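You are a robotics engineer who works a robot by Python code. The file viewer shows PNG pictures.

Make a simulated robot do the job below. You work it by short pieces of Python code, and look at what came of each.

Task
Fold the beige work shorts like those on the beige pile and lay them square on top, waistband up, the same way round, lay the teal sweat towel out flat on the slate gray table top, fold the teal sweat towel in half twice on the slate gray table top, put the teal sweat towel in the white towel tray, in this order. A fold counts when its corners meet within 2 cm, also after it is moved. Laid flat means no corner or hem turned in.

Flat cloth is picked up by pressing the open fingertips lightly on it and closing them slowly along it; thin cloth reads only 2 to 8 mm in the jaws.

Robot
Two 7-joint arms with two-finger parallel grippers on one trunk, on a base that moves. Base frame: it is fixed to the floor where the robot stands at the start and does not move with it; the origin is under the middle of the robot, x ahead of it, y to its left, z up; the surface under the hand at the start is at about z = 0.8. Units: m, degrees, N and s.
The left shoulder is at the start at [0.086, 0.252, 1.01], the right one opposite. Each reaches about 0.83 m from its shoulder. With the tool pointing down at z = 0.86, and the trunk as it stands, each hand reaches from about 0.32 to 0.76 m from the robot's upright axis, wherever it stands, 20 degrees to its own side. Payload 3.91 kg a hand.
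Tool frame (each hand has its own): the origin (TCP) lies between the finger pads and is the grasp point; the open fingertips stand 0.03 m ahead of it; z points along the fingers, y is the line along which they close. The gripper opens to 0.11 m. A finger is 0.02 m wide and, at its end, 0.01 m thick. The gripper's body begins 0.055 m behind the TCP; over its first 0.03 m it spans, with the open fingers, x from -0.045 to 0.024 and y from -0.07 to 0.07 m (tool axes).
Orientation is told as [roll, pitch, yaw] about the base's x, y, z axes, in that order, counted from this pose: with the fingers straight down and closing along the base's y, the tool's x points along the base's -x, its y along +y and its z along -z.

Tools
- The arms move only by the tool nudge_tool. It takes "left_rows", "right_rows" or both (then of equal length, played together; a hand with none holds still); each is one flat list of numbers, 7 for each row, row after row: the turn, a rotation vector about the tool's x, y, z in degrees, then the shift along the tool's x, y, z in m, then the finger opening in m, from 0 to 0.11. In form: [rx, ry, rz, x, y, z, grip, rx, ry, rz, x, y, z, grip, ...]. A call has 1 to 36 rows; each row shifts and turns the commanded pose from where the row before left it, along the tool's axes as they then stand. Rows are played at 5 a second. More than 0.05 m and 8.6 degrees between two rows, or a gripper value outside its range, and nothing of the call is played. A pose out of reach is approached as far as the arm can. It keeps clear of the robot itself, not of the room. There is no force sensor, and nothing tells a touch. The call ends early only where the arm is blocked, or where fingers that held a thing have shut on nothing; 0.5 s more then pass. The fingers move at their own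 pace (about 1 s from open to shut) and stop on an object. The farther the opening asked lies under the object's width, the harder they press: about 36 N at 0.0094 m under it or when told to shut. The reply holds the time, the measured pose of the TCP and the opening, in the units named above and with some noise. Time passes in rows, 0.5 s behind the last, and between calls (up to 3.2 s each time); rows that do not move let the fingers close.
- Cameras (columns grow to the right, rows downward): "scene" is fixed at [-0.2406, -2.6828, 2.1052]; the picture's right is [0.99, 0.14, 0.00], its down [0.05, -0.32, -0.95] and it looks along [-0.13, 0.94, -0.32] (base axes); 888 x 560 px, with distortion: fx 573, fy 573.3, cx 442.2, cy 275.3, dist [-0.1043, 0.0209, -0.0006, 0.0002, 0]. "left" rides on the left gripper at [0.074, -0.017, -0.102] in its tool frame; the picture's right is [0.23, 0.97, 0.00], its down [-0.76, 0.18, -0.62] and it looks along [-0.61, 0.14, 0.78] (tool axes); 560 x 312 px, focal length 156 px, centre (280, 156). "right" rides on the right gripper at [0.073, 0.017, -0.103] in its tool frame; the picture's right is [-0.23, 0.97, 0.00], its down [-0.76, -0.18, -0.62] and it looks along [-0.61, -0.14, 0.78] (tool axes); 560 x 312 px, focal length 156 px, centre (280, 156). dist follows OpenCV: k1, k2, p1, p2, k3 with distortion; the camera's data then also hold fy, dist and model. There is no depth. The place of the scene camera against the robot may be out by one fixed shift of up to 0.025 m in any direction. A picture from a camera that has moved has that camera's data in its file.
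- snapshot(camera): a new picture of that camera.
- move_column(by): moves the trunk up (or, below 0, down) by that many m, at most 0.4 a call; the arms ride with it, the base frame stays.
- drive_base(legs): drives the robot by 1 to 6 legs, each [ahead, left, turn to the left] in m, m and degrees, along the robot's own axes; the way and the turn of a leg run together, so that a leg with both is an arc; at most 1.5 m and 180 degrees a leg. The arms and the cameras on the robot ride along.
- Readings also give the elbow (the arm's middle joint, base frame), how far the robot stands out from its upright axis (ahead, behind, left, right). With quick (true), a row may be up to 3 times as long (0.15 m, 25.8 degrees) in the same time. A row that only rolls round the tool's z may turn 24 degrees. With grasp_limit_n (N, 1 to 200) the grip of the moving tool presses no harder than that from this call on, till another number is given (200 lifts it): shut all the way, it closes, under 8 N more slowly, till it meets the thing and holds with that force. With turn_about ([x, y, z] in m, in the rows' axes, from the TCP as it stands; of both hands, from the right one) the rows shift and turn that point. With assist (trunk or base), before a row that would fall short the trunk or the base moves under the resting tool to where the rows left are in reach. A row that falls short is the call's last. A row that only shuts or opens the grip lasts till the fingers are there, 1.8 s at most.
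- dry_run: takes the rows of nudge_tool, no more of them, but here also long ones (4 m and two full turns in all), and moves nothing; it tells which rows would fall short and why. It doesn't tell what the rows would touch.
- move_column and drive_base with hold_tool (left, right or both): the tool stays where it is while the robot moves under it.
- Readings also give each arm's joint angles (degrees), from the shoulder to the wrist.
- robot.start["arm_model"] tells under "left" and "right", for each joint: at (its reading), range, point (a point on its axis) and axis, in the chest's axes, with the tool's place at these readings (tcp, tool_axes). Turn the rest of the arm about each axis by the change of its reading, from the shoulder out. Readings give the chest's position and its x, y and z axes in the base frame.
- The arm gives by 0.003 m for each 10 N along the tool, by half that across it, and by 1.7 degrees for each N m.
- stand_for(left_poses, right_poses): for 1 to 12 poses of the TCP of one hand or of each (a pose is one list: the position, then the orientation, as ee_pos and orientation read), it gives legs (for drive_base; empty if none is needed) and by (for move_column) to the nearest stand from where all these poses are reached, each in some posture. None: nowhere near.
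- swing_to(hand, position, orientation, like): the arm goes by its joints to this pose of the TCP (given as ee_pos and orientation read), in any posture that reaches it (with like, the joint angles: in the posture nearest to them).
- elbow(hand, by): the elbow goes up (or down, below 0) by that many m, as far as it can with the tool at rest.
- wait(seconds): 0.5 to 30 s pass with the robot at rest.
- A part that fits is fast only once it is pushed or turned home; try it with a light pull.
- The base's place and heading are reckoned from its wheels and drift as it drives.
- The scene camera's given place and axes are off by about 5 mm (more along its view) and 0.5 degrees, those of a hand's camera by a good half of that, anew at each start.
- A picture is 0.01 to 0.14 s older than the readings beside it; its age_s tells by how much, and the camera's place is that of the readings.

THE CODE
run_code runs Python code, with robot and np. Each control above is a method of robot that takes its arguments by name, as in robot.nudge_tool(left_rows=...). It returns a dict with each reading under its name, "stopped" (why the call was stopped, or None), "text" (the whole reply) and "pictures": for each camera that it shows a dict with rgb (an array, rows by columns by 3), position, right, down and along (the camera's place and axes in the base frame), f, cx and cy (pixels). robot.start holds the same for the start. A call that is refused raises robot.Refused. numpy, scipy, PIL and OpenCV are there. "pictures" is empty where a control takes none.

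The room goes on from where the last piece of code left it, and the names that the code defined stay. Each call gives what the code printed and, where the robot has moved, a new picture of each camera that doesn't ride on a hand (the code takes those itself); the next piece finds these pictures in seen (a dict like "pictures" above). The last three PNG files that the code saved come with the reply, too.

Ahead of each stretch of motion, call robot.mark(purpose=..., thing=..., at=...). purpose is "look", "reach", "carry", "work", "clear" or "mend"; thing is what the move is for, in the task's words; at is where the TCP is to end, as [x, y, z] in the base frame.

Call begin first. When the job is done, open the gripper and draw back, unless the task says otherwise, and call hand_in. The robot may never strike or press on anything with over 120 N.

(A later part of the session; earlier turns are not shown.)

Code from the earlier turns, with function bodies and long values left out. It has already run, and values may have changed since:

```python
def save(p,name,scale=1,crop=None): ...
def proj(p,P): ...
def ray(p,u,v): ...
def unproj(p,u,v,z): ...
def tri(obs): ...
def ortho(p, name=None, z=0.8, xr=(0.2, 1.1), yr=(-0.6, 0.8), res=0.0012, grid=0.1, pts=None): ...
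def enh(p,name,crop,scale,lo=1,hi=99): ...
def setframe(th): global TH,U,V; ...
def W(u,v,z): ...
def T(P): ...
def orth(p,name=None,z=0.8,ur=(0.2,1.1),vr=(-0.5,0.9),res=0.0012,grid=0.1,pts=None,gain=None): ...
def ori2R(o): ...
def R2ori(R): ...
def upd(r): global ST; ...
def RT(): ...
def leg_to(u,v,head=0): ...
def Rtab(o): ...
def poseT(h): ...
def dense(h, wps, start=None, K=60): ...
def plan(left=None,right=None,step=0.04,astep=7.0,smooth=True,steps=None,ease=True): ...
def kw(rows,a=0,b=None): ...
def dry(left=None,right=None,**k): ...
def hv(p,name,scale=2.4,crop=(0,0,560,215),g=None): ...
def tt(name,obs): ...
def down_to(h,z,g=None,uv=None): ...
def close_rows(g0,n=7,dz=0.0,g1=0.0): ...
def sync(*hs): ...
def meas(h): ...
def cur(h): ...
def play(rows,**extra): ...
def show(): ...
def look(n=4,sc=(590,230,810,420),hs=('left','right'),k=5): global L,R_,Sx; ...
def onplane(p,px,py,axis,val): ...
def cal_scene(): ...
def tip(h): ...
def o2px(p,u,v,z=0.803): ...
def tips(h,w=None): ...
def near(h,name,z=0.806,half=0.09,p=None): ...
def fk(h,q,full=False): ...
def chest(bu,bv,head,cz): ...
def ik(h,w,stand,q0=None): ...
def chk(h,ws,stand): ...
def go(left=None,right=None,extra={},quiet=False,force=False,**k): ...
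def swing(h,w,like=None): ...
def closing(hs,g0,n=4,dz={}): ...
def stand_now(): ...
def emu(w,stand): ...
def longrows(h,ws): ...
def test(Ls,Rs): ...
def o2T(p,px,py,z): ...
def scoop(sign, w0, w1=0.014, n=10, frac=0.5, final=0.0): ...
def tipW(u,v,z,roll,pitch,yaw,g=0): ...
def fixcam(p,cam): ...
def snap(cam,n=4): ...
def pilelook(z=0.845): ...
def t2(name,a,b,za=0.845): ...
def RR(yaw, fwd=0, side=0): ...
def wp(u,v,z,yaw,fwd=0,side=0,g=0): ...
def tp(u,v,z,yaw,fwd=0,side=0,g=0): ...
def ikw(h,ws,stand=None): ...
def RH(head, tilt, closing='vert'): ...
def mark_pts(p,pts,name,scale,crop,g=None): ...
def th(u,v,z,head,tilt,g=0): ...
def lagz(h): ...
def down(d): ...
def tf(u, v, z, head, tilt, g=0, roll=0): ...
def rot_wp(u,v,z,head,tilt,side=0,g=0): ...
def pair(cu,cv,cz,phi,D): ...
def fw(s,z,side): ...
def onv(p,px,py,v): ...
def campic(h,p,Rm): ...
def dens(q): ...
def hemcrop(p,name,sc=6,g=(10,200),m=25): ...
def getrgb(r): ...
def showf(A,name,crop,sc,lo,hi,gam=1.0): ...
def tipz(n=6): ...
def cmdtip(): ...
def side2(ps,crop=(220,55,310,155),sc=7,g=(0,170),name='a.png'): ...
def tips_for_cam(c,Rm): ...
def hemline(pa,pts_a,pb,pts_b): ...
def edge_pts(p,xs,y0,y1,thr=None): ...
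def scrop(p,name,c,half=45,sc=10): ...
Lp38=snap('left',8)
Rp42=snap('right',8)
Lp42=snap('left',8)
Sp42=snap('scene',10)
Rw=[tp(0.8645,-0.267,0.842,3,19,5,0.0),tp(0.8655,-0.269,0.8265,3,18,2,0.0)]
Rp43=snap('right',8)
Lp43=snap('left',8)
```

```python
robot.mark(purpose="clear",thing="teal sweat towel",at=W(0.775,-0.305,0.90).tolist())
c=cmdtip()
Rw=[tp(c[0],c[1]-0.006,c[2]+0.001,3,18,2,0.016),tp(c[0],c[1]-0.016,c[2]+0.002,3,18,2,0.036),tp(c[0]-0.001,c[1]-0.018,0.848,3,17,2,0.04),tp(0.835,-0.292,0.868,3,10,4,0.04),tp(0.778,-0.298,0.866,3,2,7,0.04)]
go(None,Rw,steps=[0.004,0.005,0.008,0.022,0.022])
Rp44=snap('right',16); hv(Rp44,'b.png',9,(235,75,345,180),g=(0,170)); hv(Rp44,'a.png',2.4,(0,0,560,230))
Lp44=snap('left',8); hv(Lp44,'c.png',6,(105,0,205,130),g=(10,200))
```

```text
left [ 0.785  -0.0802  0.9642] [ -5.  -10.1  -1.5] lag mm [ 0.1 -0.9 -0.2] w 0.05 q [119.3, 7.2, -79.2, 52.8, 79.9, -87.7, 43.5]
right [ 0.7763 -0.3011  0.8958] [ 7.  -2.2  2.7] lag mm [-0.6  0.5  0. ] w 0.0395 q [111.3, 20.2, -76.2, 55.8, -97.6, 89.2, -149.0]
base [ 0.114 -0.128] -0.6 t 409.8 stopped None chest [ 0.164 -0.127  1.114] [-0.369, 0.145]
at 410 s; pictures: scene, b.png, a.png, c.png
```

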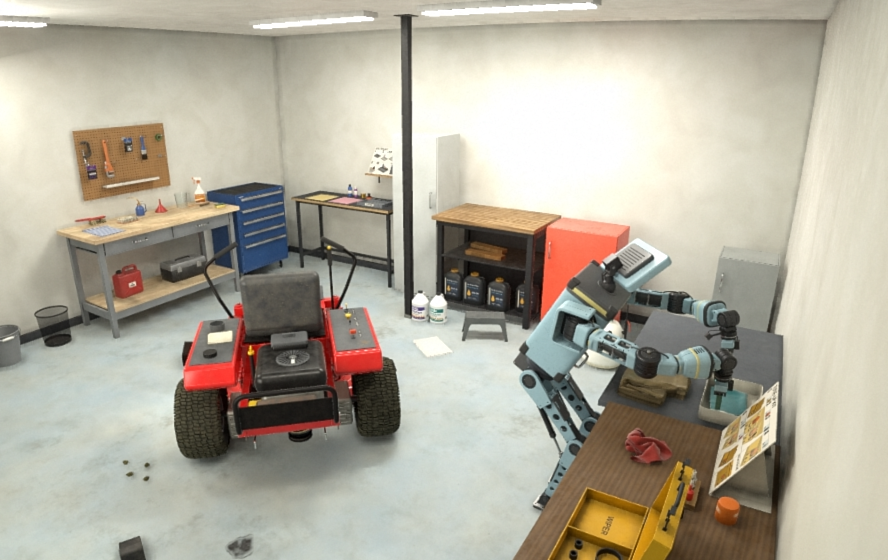

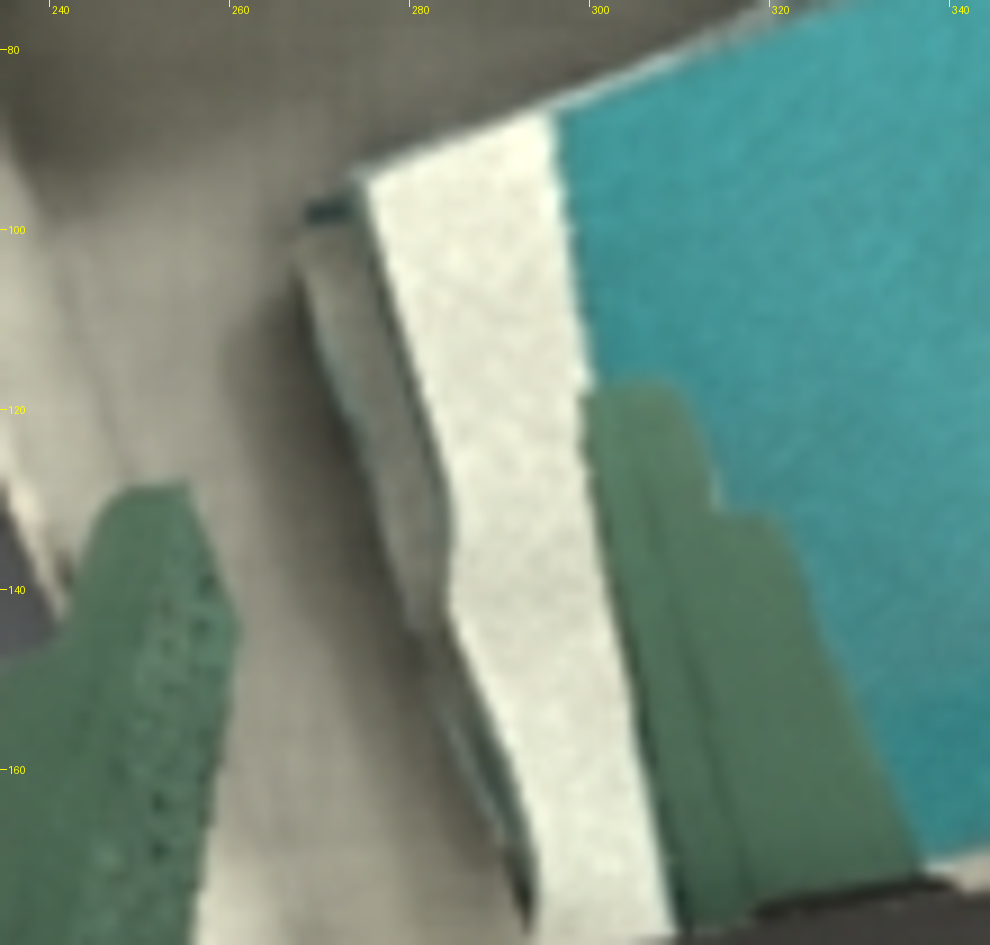

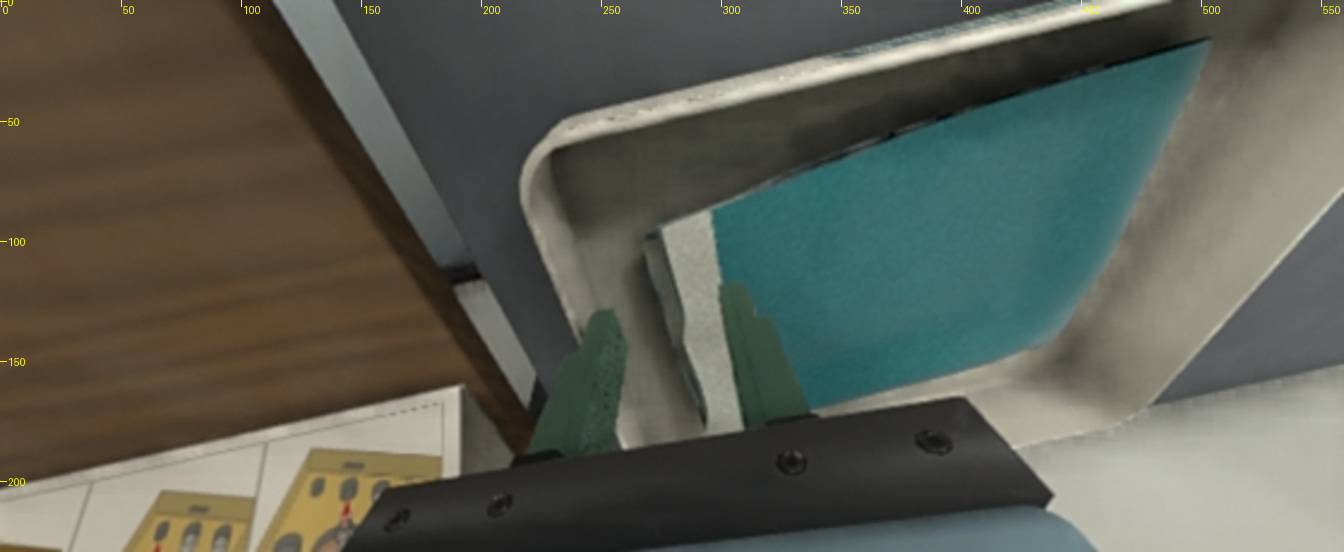

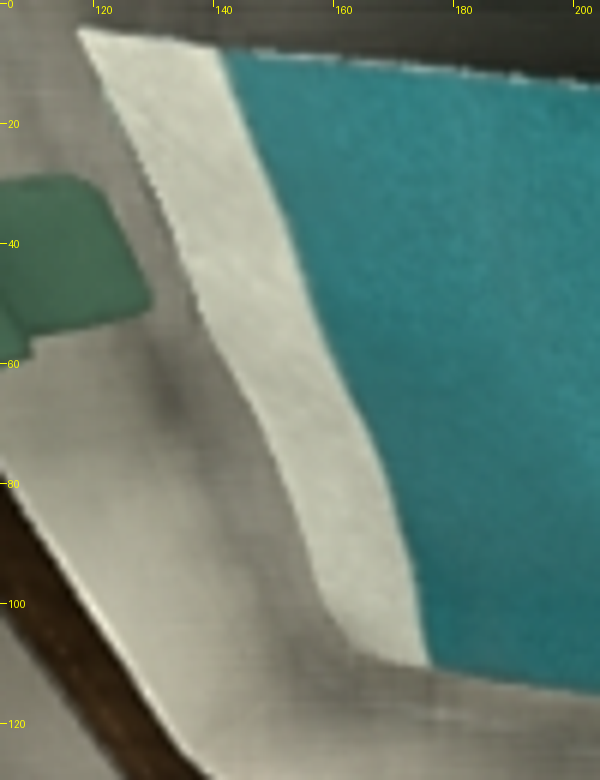

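```python
A44=snap('right',30)['rgb'].astype(float)
showf(A44,'b.png',(258,78,330,118),15,20,170,0.9)
tt('C3',[(Rp44,275.3,94.8),(Lp44,117.3,4.2)])
for z in (0.822,0.826,0.83): print('C3',o2T(Rp44,275.3,94.8,z))
for z in (0.816,0.82): print('C4',o2T(Rp44,267,100.3,z))
print('C2',o2T(Rp44,268.3,97.3,0.813))
print('old C1,C2 px',np.round(o2px(Rp44,0.758,-0.2906,0.807),1),np.round(o2px(Rp44,0.759,-0.2965,0.813),1))
hemline(Lp44,[(121,12),(126,22),(132,36),(137,48),(142,60),(149,73),(155,88),(158,98)],Rp44,[(275.3,94.8),(279,108),(283,122),(285,132),(284.5,141),(288,150),(292,160),(294,170),(294,180)])
Sp44=snap('scene',10); scrop(Sp44,'a.png',(0.82,-0.25,0.86),half=32,sc=14)
orth(Rp44,'c.png',0.822,(0.70,0.95),(-0.35,0.01),0.0003,0.02,gain=(0,200))
```

```text
C3 [ 0.7561 -0.2934  0.8245] [0.0001, 0.0001]
C3 [ 0.757  -0.2933  0.822 ]
C3 [ 0.7557 -0.2935  0.826 ]
C3 [ 0.7543 -0.2937  0.83  ]
C4 [ 0.763  -0.3036  0.816 ]
C4 [ 0.7616 -0.3036  0.82  ]
C2 [ 0.761  -0.3014  0.813 ]
old C1,C2 px [276.3  91. ] [272.1  94.6]
(121, 12) (np.float64(0.01), array([ 0.7627, -0.2929,  0.8246]))
(126, 22) (np.float64(0.09), array([ 0.7719, -0.2922,  0.8244]))
(132, 36) (np.float64(0.0), array([ 0.7856, -0.2909,  0.8258]))
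(137, 48) (np.float64(0.05), array([ 0.7989, -0.2904,  0.8266]))
(142, 60) (np.float64(0.04), array([ 0.8149, -0.2924,  0.8246]))
(149, 73) (np.float64(0.03), array([ 0.8331, -0.2908,  0.8238]))
(155, 88) (np.float64(0.06), array([ 0.8543, -0.2877,  0.828 ]))
(158, 98) (np.float64(0.05), array([ 0.8707, -0.2877,  0.8306]))
at 410 s; pictures: b.png, a.png, c.png
```

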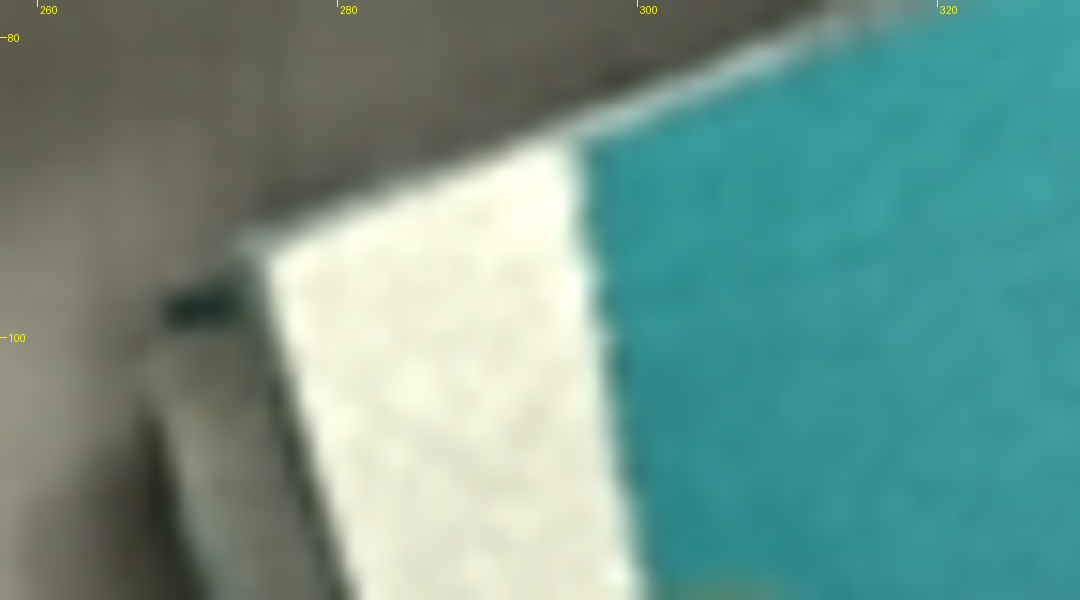

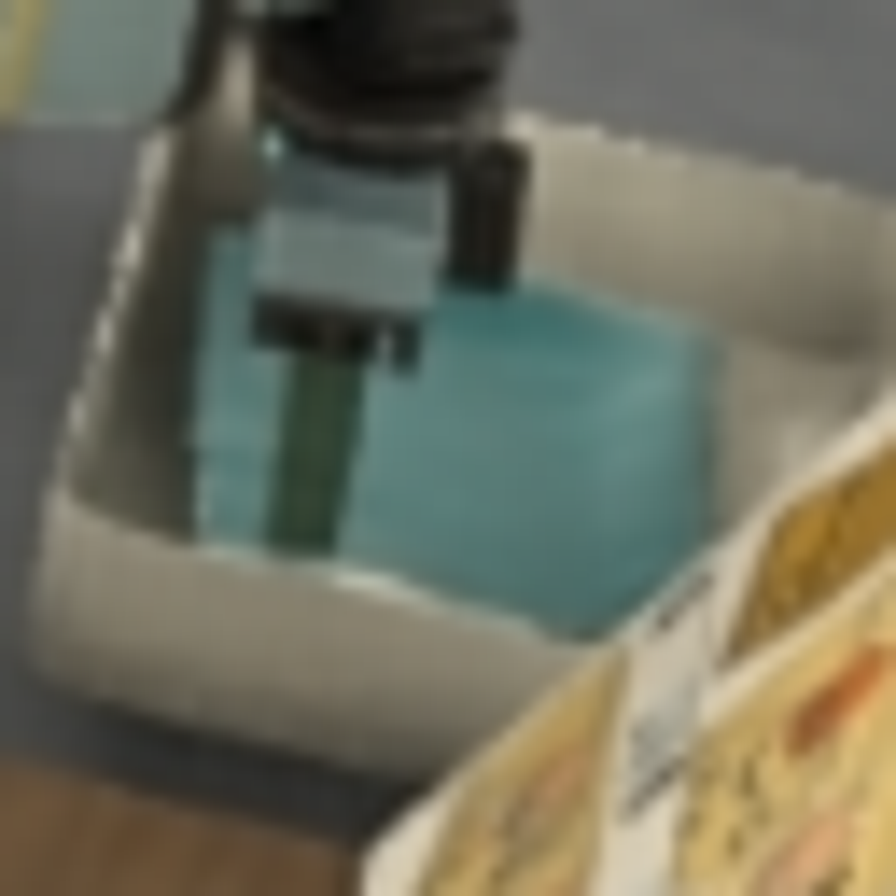

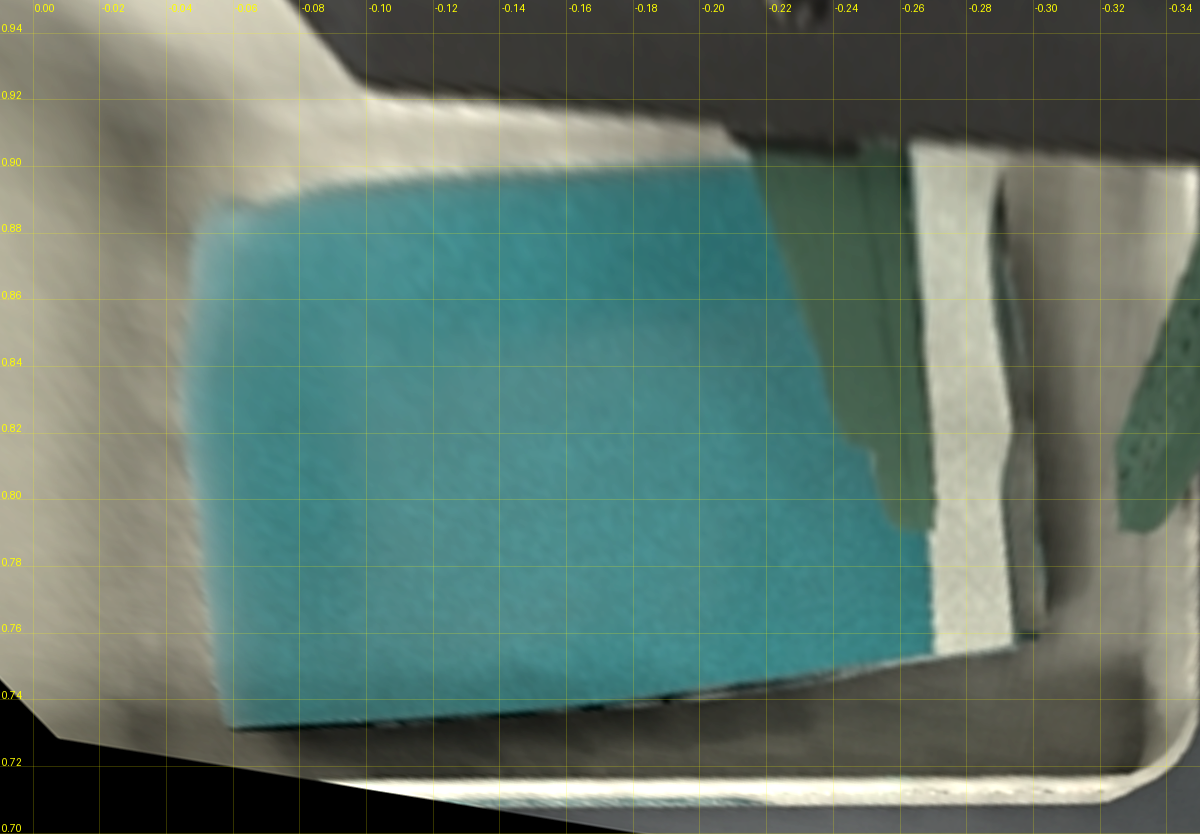

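```python
Rm=RR(0,-6,-7); tq=tips_for_cam((0.700,-0.408,0.992),Rm); print(tq)
Rw=[tp(0.774,-0.305,0.890,2,0,4,0.04),tp(0.767,-0.385,0.893,1,-3,-2,0.04),tp(*tq,0,-6,-7,0.04)]
robot.mark(purpose="clear",thing="teal sweat towel",at=W(*Rw[-1][0]).tolist())
go(None,Rw,steps=[0.02,0.035,0.03])
Rp45=snap('right',20); hv(Rp45,'a.png',2.4,(0,0,560,260))
hv(Rp45,'b.png',7,(385,55,505,215),g=(10,200))
```

```text
[ 0.7595401  -0.43989516  0.85561024]
left [ 0.785  -0.0803  0.9642] [ -5.  -10.1  -1.5] lag mm [ 0.2 -1.  -0.2] w 0.05 q [119.3, 7.2, -79.2, 52.8, 79.9, -87.8, 43.6]
right [ 0.7624 -0.4364  0.8854] [-6.9  6.   0.2] lag mm [-0.2 -0.2  0.2] w 0.0395 q [113.5, 26.8, -82.7, 50.6, -101.2, 98.3, -158.0]
base [ 0.114 -0.128] -0.6 t 411.3 stopped None chest [ 0.164 -0.127  1.114] [-0.369, 0.145]
at 411 s; pictures: scene, a.png, b.png
```

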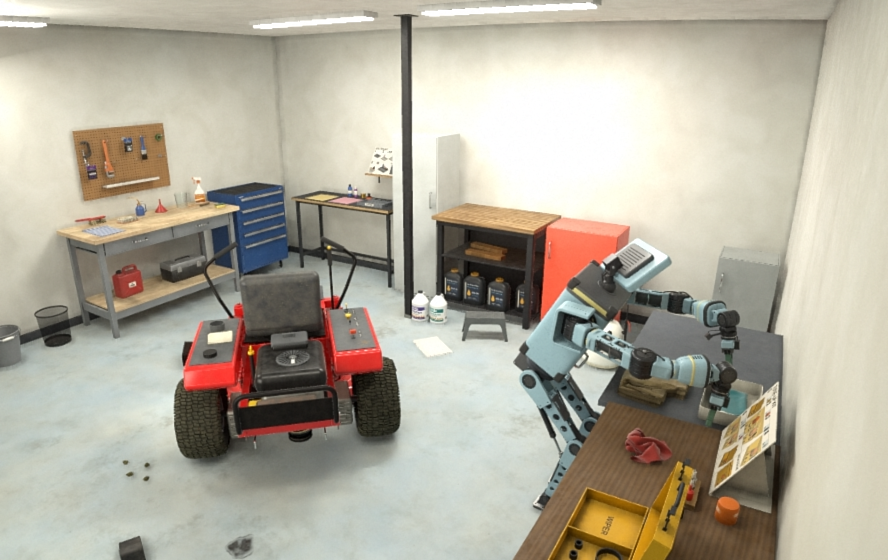

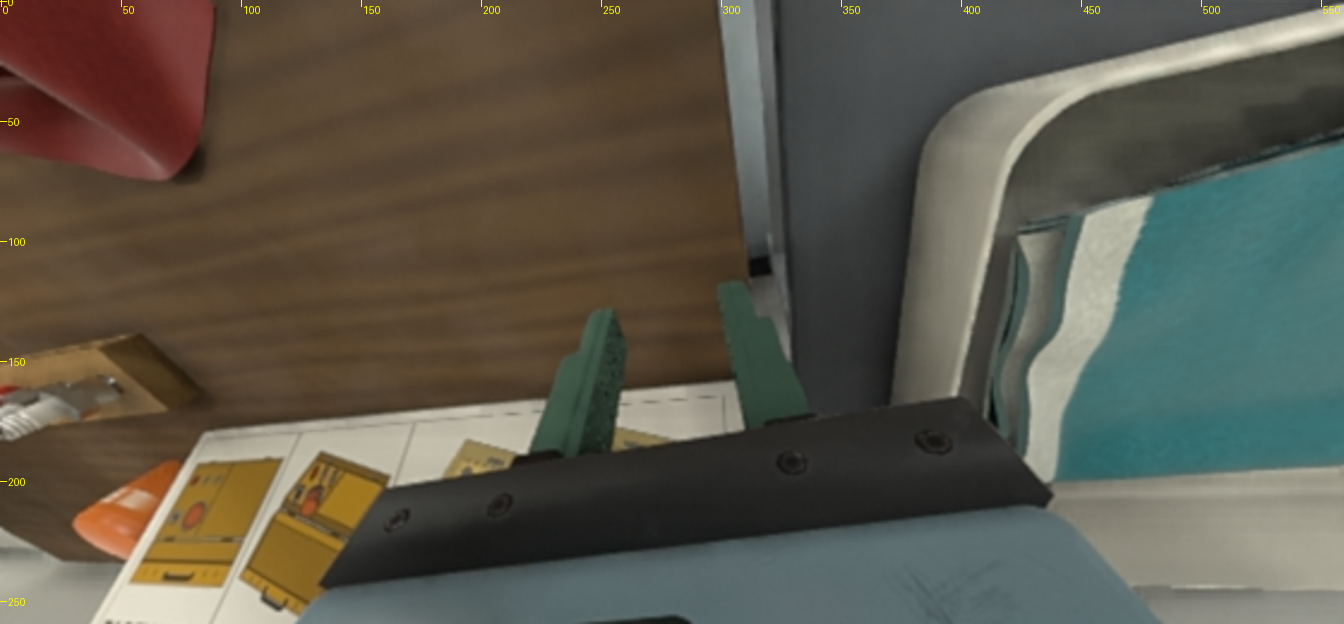

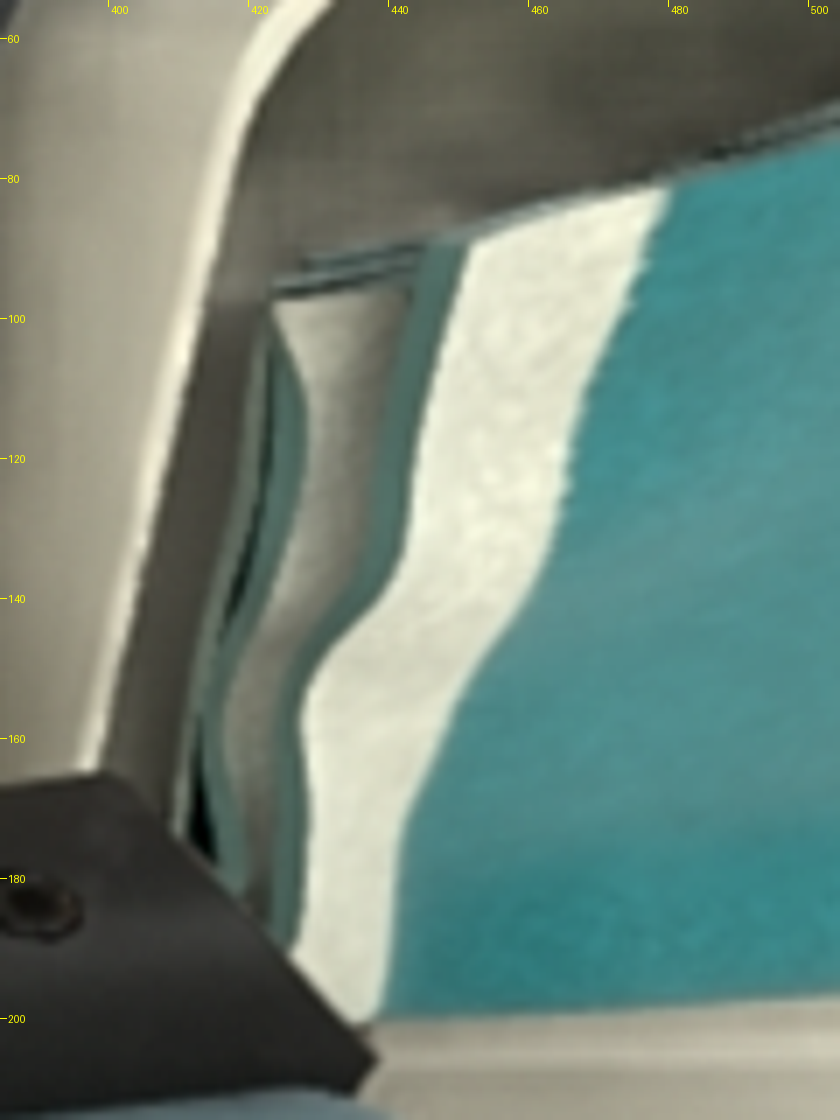

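```python
hv(Rp45,'b.png',20,(412,76,468,116),g=(20,170))
c3=tt('C3',[(Rp44,275.3,94.8),(Rp45,451.5,89.3)])
c4=tt('C4',[(Rp44,267,100.6),(Rp45,423.6,97.6)])
c2=tt('C2',[(Rp44,268.3,97.3),(Rp45,423.6,95.3)])
for z in (0.807,0.809,0.811): print('C1',o2T(Rp45,427.5,92,z))
c1=o2T(Rp45,427.5,92,c2[2]-0.005)
import itertools
P=dict(C1=c1,C2=c2,C3=c3,C4=c4)
for a,b in itertools.combinations(P,2):
    d=P[a]-P[b]; print(a,b,round(np.linalg.norm(d[:2])*100,2),round(np.linalg.norm(d)*100,2))
hemline(Rp45,[(448,100),(445,115),(443,130),(438,141),(430,150),(428,160),(429,175)],Rp44,[(275.3,94.8),(279,108),(283,122),(285,132),(284.5,141),(288,150),(292,160),(294,170),(294,180)])
```

```text
C3 [ 0.7521 -0.2939  0.835 ] [0.0005, 0.0005]
C4 [ 0.7611 -0.3037  0.82  ] [0.0008, 0.0008]
C2 [ 0.7599 -0.3014  0.8152] [0.0003, 0.0003]
C1 [ 0.7597 -0.2938  0.807 ]
C1 [ 0.759  -0.2951  0.809 ]
C1 [ 0.7584 -0.2963  0.811 ]
C1 C2 0.58 0.77
C1 C3 0.68 2.57
C1 C4 0.82 1.28
C2 C3 1.08 2.26
C2 C4 0.25 0.54
C3 C4 1.32 2.0
(448, 100) (np.float64(0.07), array([ 0.7607, -0.2933,  0.8342]))
(445, 115) (np.float64(0.07), array([ 0.7741, -0.292 ,  0.835 ]))
(443, 130) (np.float64(0.03), array([ 0.7879, -0.2912,  0.8376]))
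(438, 141) (np.float64(0.03), array([ 0.7998, -0.2917,  0.8372]))
(430, 150) (np.float64(0.07), array([ 0.8121, -0.2933,  0.8338]))
(428, 160) (np.float64(0.05), array([ 0.8257, -0.2913,  0.833 ]))
(429, 175) (np.float64(0.02), array([ 0.8436, -0.2884,  0.8374]))
at 411 s; pictures: b.png
```

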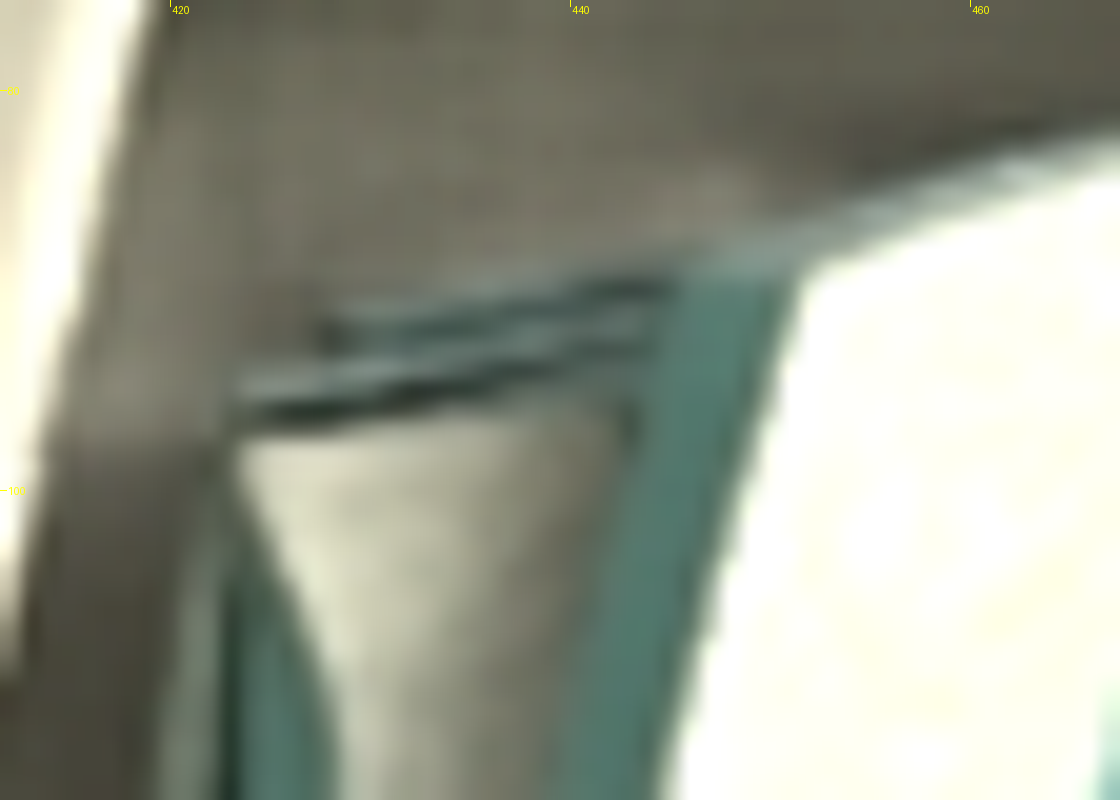

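```python
tt('band near end',[(Rp44,296.3,87.2),(Rp45,480.3,81.3)])
def band(p,ys,x0,x1):
    a=p['rgb'].astype(float); r=a[...,0]; out=[]
    for y in ys:
        row=r[y,int(x0(y)):int(x1(y))]; d=-np.diff(row); i=int(np.argmax(d)); lo,hi=max(i-2,0),min(i+3,len(d)); w=np.clip(d[lo:hi],0,None)
        out.append((int(x0(y))+0.5+(w*np.arange(lo,hi)).sum()/w.sum(),y))
    return out
b44=band(Rp44,range(88,178,3),lambda y:290,lambda y:301.5 if y>115 else 305)
b45=band(Rp45,[84,92,100,110,120,130,140,150,160,170],lambda y:478-(y-82)*0.38-8,lambda y:478-(y-82)*0.38+10)
bL=band(Lp44,range(9,108,3),lambda y:141+(y-8)*0.36-6,lambda y:141+(y-8)*0.36+8)
print('right only'); hemline(Rp45,b45[:4],Rp44,b44[:10])
print('with left'); hemline(Rp45,b45,Lp44,bL)
print('hem with left'); hemline(Rp45,[(451.5,89.5),(448,100),(445,115),(443,130),(438,141),(430,150),(428,160),(429,175)],Lp44,[(117.3,4.2),(121,12),(126,22),(132,36),(137,48),(142,60),(149,73),(155,88),(158,98)])
print('L3 hem'); hemline(Rp45,[(424,98),(427.5,107),(428.5,117),(426.5,130),(421.5,143),(417,155)],Rp44,[(267,100.6),(268.8,107),(272,116),(276,128),(279,138),(281,145),(284,152),(288,162)])
```

```text
band near end [ 0.7513 -0.2707  0.8289] [0.0005, 0.0005]
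right only
(np.float64(479.3360655737705), 84) (np.float64(0.01), array([ 0.7527, -0.2713,  0.8296]))
(np.float64(476.3655462184874), 92) (np.float64(0.04), array([ 0.7589, -0.2715,  0.8302]))
(np.float64(472.85042735042737), 100) (np.float64(0.02), array([ 0.7659, -0.2708,  0.8294]))
(np.float64(468.1666666666667), 110) (np.float64(0.02), array([ 0.7751, -0.2706,  0.8288]))
with left
(np.float64(479.3360655737705), 84) (np.float64(0.05), array([ 0.7545, -0.2666,  0.824 ]))
(np.float64(476.3655462184874), 92) (np.float64(0.07), array([ 0.7612, -0.2662,  0.824 ]))
(np.float64(472.85042735042737), 100) (np.float64(0.11), array([ 0.7682, -0.2661,  0.8238]))
(np.float64(468.1666666666667), 110) (np.float64(0.0), array([ 0.7777, -0.2659,  0.8232]))
(np.float64(465.83870967741933), 120) (np.float64(0.05), array([ 0.7873, -0.2651,  0.8242]))
(np.float64(463.7212389380531), 130) (np.float64(0.04), array([ 0.7974, -0.2643,  0.8256]))
(np.float64(459.5104166666667), 140) (np.float64(0.01), array([ 0.809 , -0.2637,  0.8252]))
(np.float64(452.55494505494505), 150) (np.float64(0.03), array([ 0.8228, -0.2637,  0.8226]))
(np.float64(447.6826923076923), 160) (np.float64(0.02), array([ 0.8368, -0.2635,  0.8218]))
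(np.float64(443.24285714285713), 170) (np.float64(0.05), array([ 0.851 , -0.2641,  0.8224]))
hem with left
(451.5, 89.5) (np.float64(3.43), array([ 0.7547, -0.2876,  0.8262]))
(448, 100) (np.float64(0.07), array([ 0.7629, -0.2892,  0.8286]))
(445, 115) (np.float64(0.02), array([ 0.7768, -0.2878,  0.8292]))
(443, 130) (np.float64(0.1), array([ 0.7915, -0.2863,  0.8312]))
(438, 141) (np.float64(0.06), array([ 0.8039, -0.2868,  0.8308]))
(430, 150) (np.float64(0.07), array([ 0.8164, -0.289 ,  0.8278]))
(428, 160) (np.float64(0.08), array([ 0.8298, -0.2875,  0.8278]))
(429, 175) (np.float64(0.09), array([ 0.8486, -0.2842,  0.832 ]))
L3 hem
(424, 98) (np.float64(5.17), array([ 0.7575, -0.3089,  0.829 ]))
(427.5, 107) (np.float64(0.05), array([ 0.7671, -0.3031,  0.8276]))
(428.5, 117) (np.float64(0.02), array([ 0.7758, -0.302 ,  0.831 ]))
(426.5, 130) (np.float64(0.02), array([ 0.7892, -0.3007,  0.8316]))
(421.5, 143) (np.float64(0.0), array([ 0.8058, -0.2996,  0.8286]))
(417, 155) (np.float64(0.06), array([ 0.823 , -0.2985,  0.8258]))
at 411 s; pictures: none, as the robot has not moved
```

```python
Rw=[tp(0.759,-0.425,0.885,1,-3,-3,0.025),tp(0.758,-0.36,0.895,2,0,4,0.008),tp(0.758,-0.300,0.885,3,0,9,0.0),tp(0.758,-0.294,0.850,3,0,10,0.0),tp(0.758,-0.294,0.834,3,0,10,0.0),tp(0.758,-0.294,0.820,3,0,10,0.0)]
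robot.mark(purpose="mend",thing="teal sweat towel",at=W(*Rw[-1][0]).tolist())
go(None,Rw,steps=[0.03,0.04,0.035,0.022,0.012,0.005])
print(lagz('right'))
Rp46=snap('right',8); hv(Rp46,'b.png',9,(235,85,335,175),g=(0,170))
Lp46=snap('left',8); hv(Lp46,'c.png',6,(105,0,205,130),g=(10,200))
```

```text
left [ 0.785  -0.0802  0.9643] [ -5.  -10.1  -1.5] lag mm [ 0.1 -0.9 -0.1] w 0.05 q [119.3, 7.2, -79.2, 52.8, 79.9, -87.7, 43.5]
right [ 0.7574 -0.2989  0.8495] [ 9.7 -0.4  3.1] lag mm [-0.6  0.3 -0. ] w 0.0 q [106.3, 22.7, -76.5, 59.9, -96.6, 85.5, -148.2]
base [ 0.114 -0.128] -0.6 t 413.7 stopped None chest [ 0.164 -0.127  1.114] [-0.369, 0.145]
-0.044232590366344304
at 414 s; pictures: scene, b.png, c.png
```

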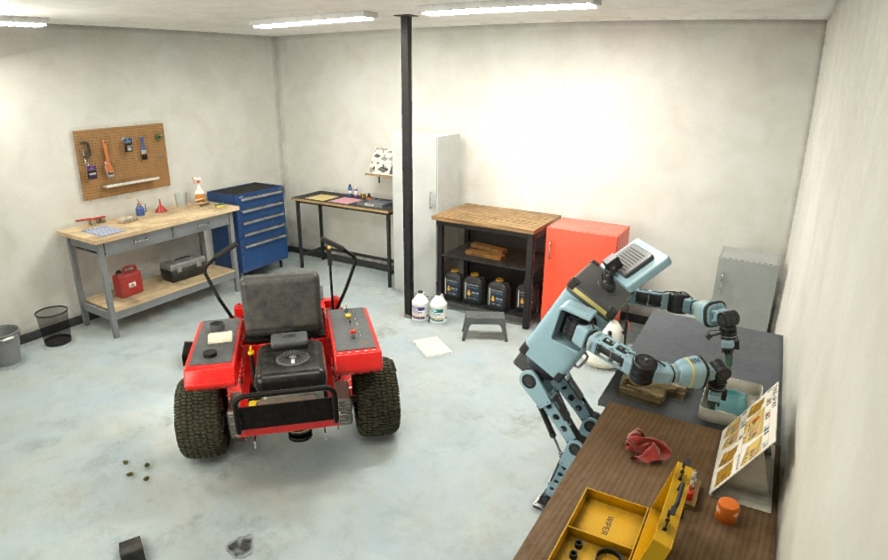

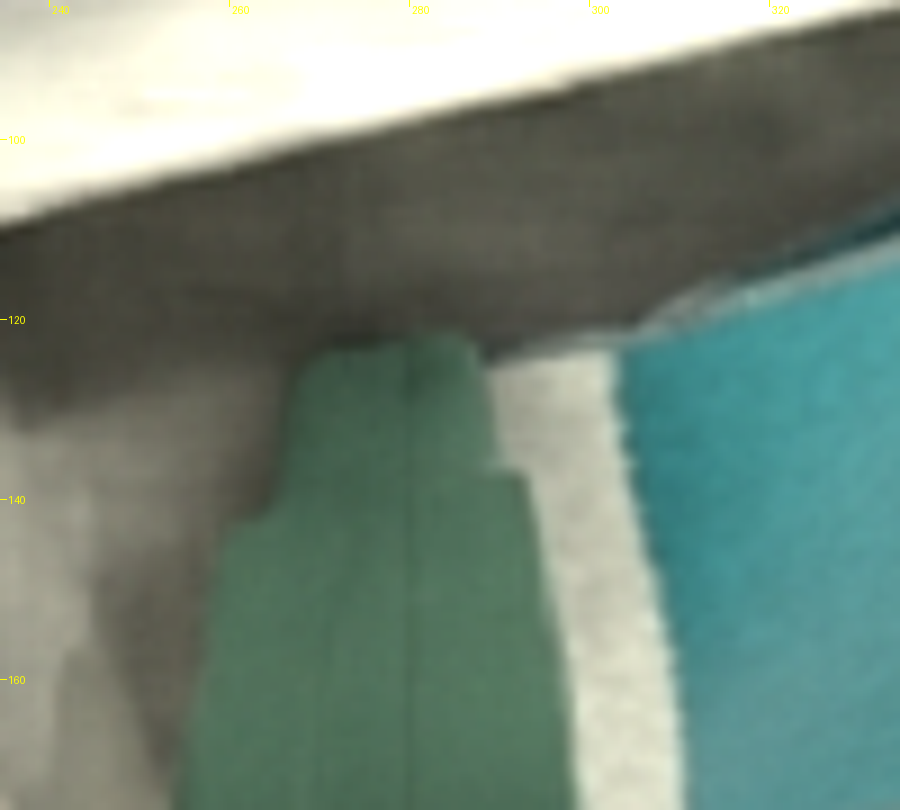

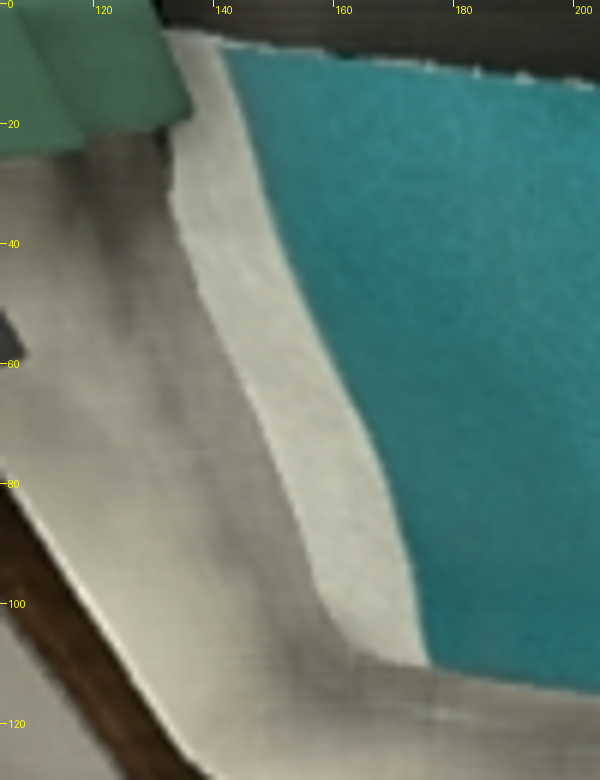

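```python
down({'right':0.005}); print(lagz('right'))
if lagz('right')<1.2: down({'right':0.003}); print(lagz('right'))
upd(robot.wait(seconds=2)); show()
Rp47=snap('right',8); hv(Rp47,'a.png',9,(235,85,335,175),g=(0,170))
robot.mark(purpose="clear",thing="teal sweat towel",at=W(0.775,-0.302,0.897).tolist())
go(None,[tp(0.758,-0.294,0.840,3,0,10,0.0),tp(0.777,-0.298,0.868,3,2,7,0.03)],steps=[0.008,0.015])
Rp48=snap('right',16); hv(Rp48,'b.png',12,(250,78,330,150),g=(0,170))
Lp48=snap('left',8); side2([Lp44,Lp48],crop=(105,0,165,70),sc=10,g=(10,200),name='c.png')
```

```text
1.1557674096336346
3.2557674096336253
left [ 0.7845 -0.0803  0.9645] [ -5.  -10.1  -1.5] lag mm [-0.3 -0.9  0.1] w 0.05 q [119.3, 7.2, -79.2, 52.8, 79.9, -87.7, 43.5]
right [ 0.7576 -0.2983  0.8448] [ 9.8 -0.6  3.1] lag mm [-0.4  0.9  3.3] w 0.0 q [105.9, 22.6, -76.5, 59.7, -96.9, 84.9, -148.5]
base [ 0.114 -0.128] -0.6 t 416.6 stopped None chest [ 0.164 -0.127  1.114] [-0.369, 0.145]
left [ 0.785  -0.0803  0.9643] [ -4.9 -10.1  -1.5] lag mm [ 0.2 -1.  -0.1] w 0.05 q [119.3, 7.2, -79.2, 52.8, 79.9, -87.8, 43.6]
right [ 0.7756 -0.3017  0.8981] [ 6.9 -2.3  3.1] lag mm [-0.4 -0.   0.3] w 0.0301 q [111.7, 20.4, -76.6, 56.2, -97.3, 89.2, -149.1]
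base [ 0.114 -0.128] -0.6 t 418.2 stopped None chest [ 0.164 -0.127  1.114] [-0.369, 0.145]
at 418 s; pictures: scene, b.png, t.png, c.png
```

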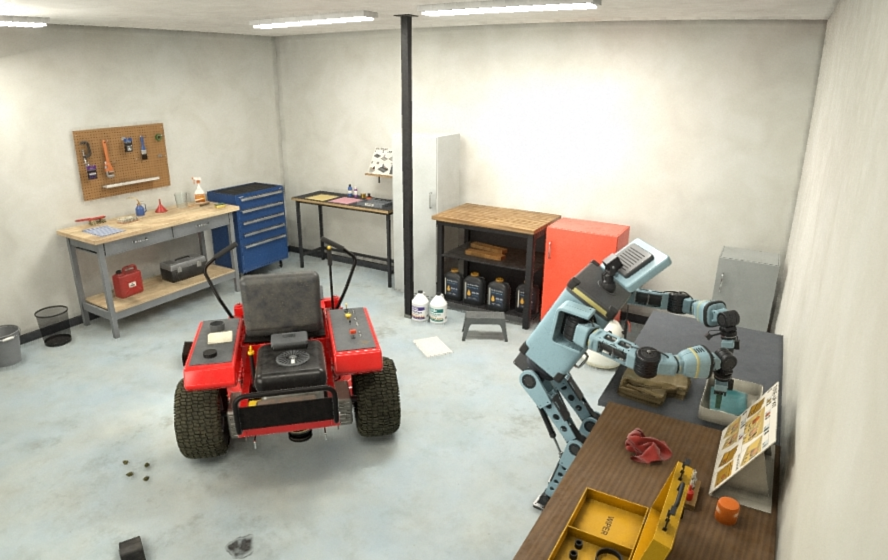

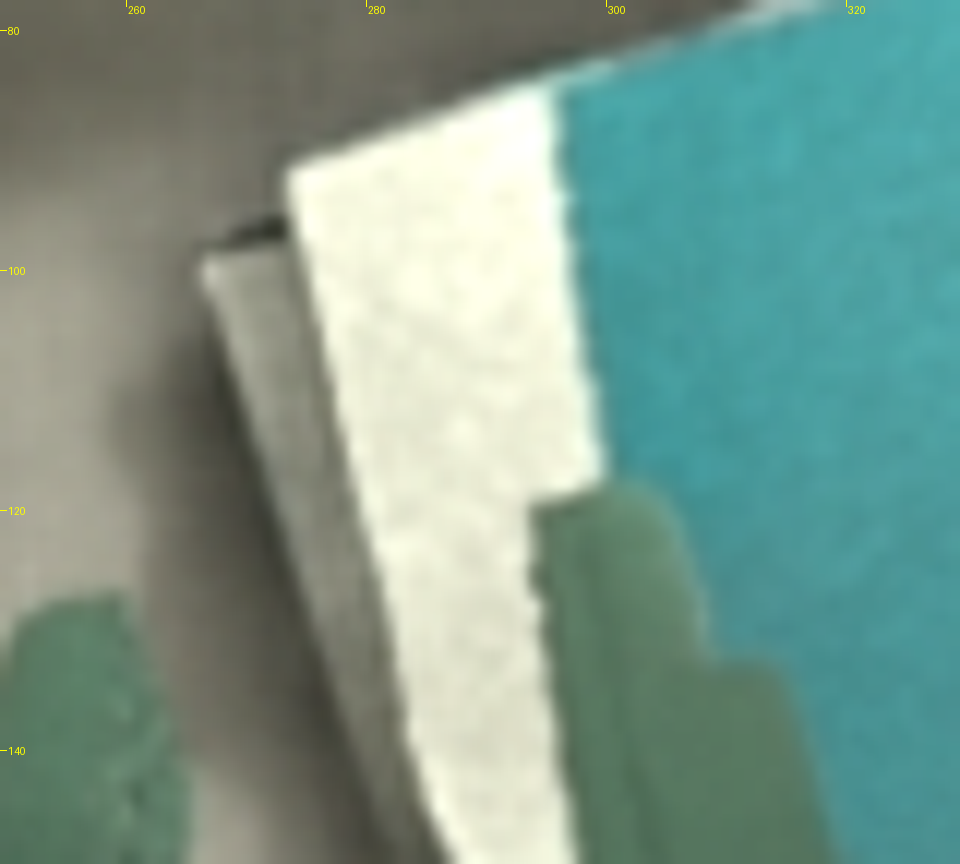

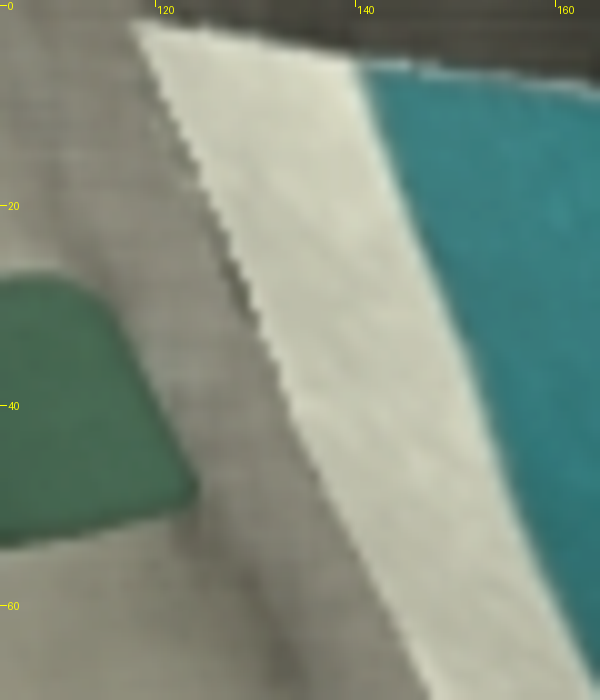

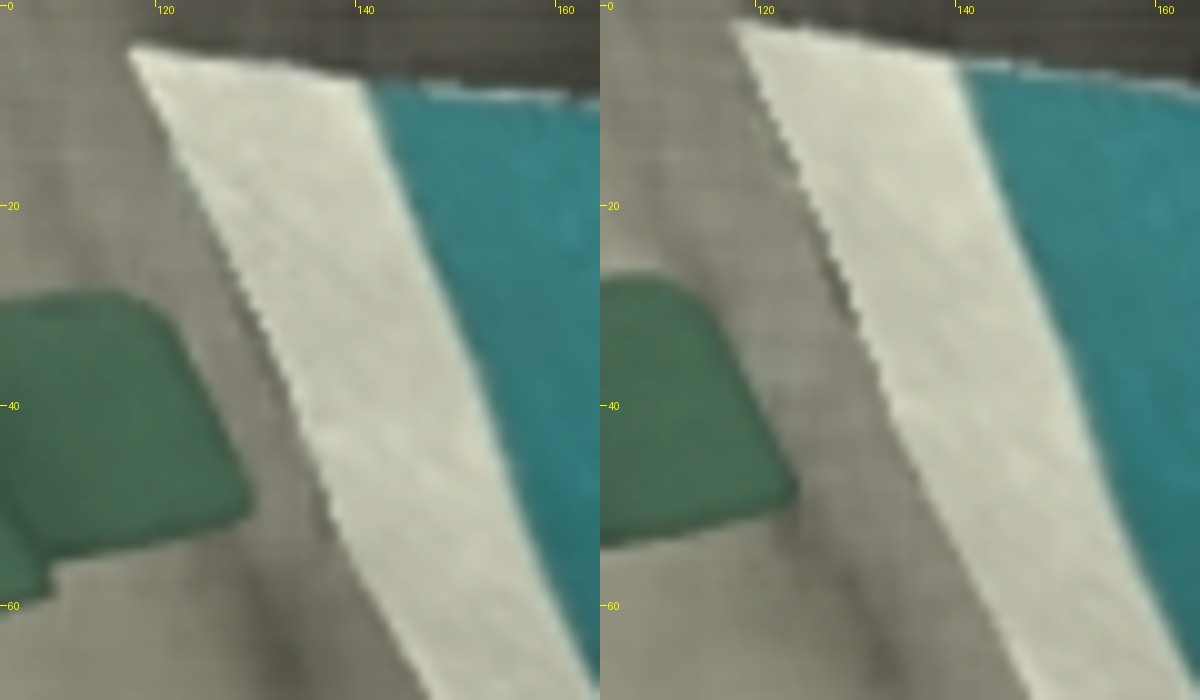

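```python
tt('C3 before',[(Rp44,275.3,94.8),(Lp44,117.3,4.2)])
tt('C3 now',[(Rp48,273.3,91.5),(Lp48,117.8,1.5)])
tt('band before',[(Rp44,296.3,87.2),(Lp44,141.3,7.8)])
tt('band now',[(Rp48,295.6,84.8),(Lp48,140.2,6.0)])
for z in (0.828,0.831,0.835): print('C3',o2T(Rp48,273.3,91.5,z))
print('C4',o2T(Rp48,265.8,99,0.82),'C2',o2T(Rp48,268.3,96.8,0.815))
```

```text
C3 before [ 0.7561 -0.2934  0.8245] [0.0001, 0.0001]
C3 now [ 0.7542 -0.2952  0.8201] [0.0003, 0.0003]
band before [ 0.7545 -0.2691  0.82  ] [0.0002, 0.0002]
band now [ 0.7525 -0.2698  0.8197] [0.0005, 0.0005]
C3 [ 0.7513 -0.2955  0.828 ]
C3 [ 0.7504 -0.2956  0.831 ]
C3 [ 0.7492 -0.2958  0.835 ]
C4 [ 0.7601 -0.3052  0.82  ] C2 [ 0.76   -0.3019  0.815 ]
at 418 s; pictures: none, as the robot has not moved
```

```python
Lw=[wp(0.770,-0.060,1.00,-1,8,-4,0.06),wp(0.66,0.01,1.06,0,5,-2,0.075),wp(0.50,0.05,1.08,0,0,-5,0.08)]
Rw=[wp(0.768,-0.303,0.975,2,3,4,0.06),wp(0.66,-0.325,1.06,0,3,3,0.075),wp(0.50,-0.34,1.08,0,0,5,0.08)]
ikw('left',Lw); ikw('right',Rw)
robot.mark(purpose="clear",thing="teal sweat towel",at=W(0.50,-0.34,1.08).tolist())
go(Lw,Rw,step=0.04)
Rp49=snap('right',12); Lp49=snap('left',12)
hv(Rp49,'a.png',2.4,(0,0,560,260)); hv(Lp49,'b.png',2.4,(0,0,560,260))
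Sp49=snap('scene',10); scrop(Sp49,'c.png',(0.65,-0.17,0.86),half=70,sc=7)
```

```text
left [0.77, -0.06, 1.0, -3.859, -8.069, -1.008] OK  [123, 10, -85, 56, 89, -90, 45] elb [0.51 0.15 1.14] wr [ 0.74 -0.05  1.19]
   left [0.66, 0.01, 1.06, -2.0, -5.0, 0.0] OK  [129, 31, -82, 90, 97, -100, 61] elb [0.48 0.26 1.17] wr [0.64 0.02 1.25]
   left [0.5, 0.05, 1.08, -5.0, 0.0, 0.0] OK  [133, 48, -77, 122, 114, -100, 79] elb [0.42 0.35 1.18] wr [0.5  0.07 1.27]
   right [0.768, -0.303, 0.975, 3.893, -3.138, 1.998] OK  [121, 21, -87, 58, -87, 91, -146] elb [ 0.49 -0.47  1.13] wr [ 0.76 -0.32  1.16]
   right [0.66, -0.325, 1.06, 3.0, -3.0, 0.0] OK  [130, 37, -84, 89, -80, 100, -126] elb [ 0.45 -0.56  1.17] wr [ 0.65 -0.33  1.25]
   right [0.5, -0.34, 1.08, 5.0, 0.0, 0.0] OK  [135, 53, -79, 122, -66, 100, -107] elb [ 0.39 -0.63  1.18] wr [ 0.5  -0.36  1.27]
left [0.4999 0.0487 1.08  ] [-4.7 -0.1  0.1] lag mm [-0.1 -1.3  0. ] w 0.0812 q [134.2, 47.5, -75.2, 122.4, 113.8, -101.0, 80.3]
right [ 0.5    -0.3399  1.0798] [ 4.8 -0.2 -0.2] lag mm [-0.   0.1 -0.2] w 0.0798 q [133.2, 52.4, -74.2, 122.6, -66.5, 102.6, -105.2]
base [ 0.114 -0.128] -0.6 t 421.0 stopped None chest [ 0.164 -0.127  1.114] [-0.369, 0.145]
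at 421 s; pictures: scene, a.png, b.png, c.png
```

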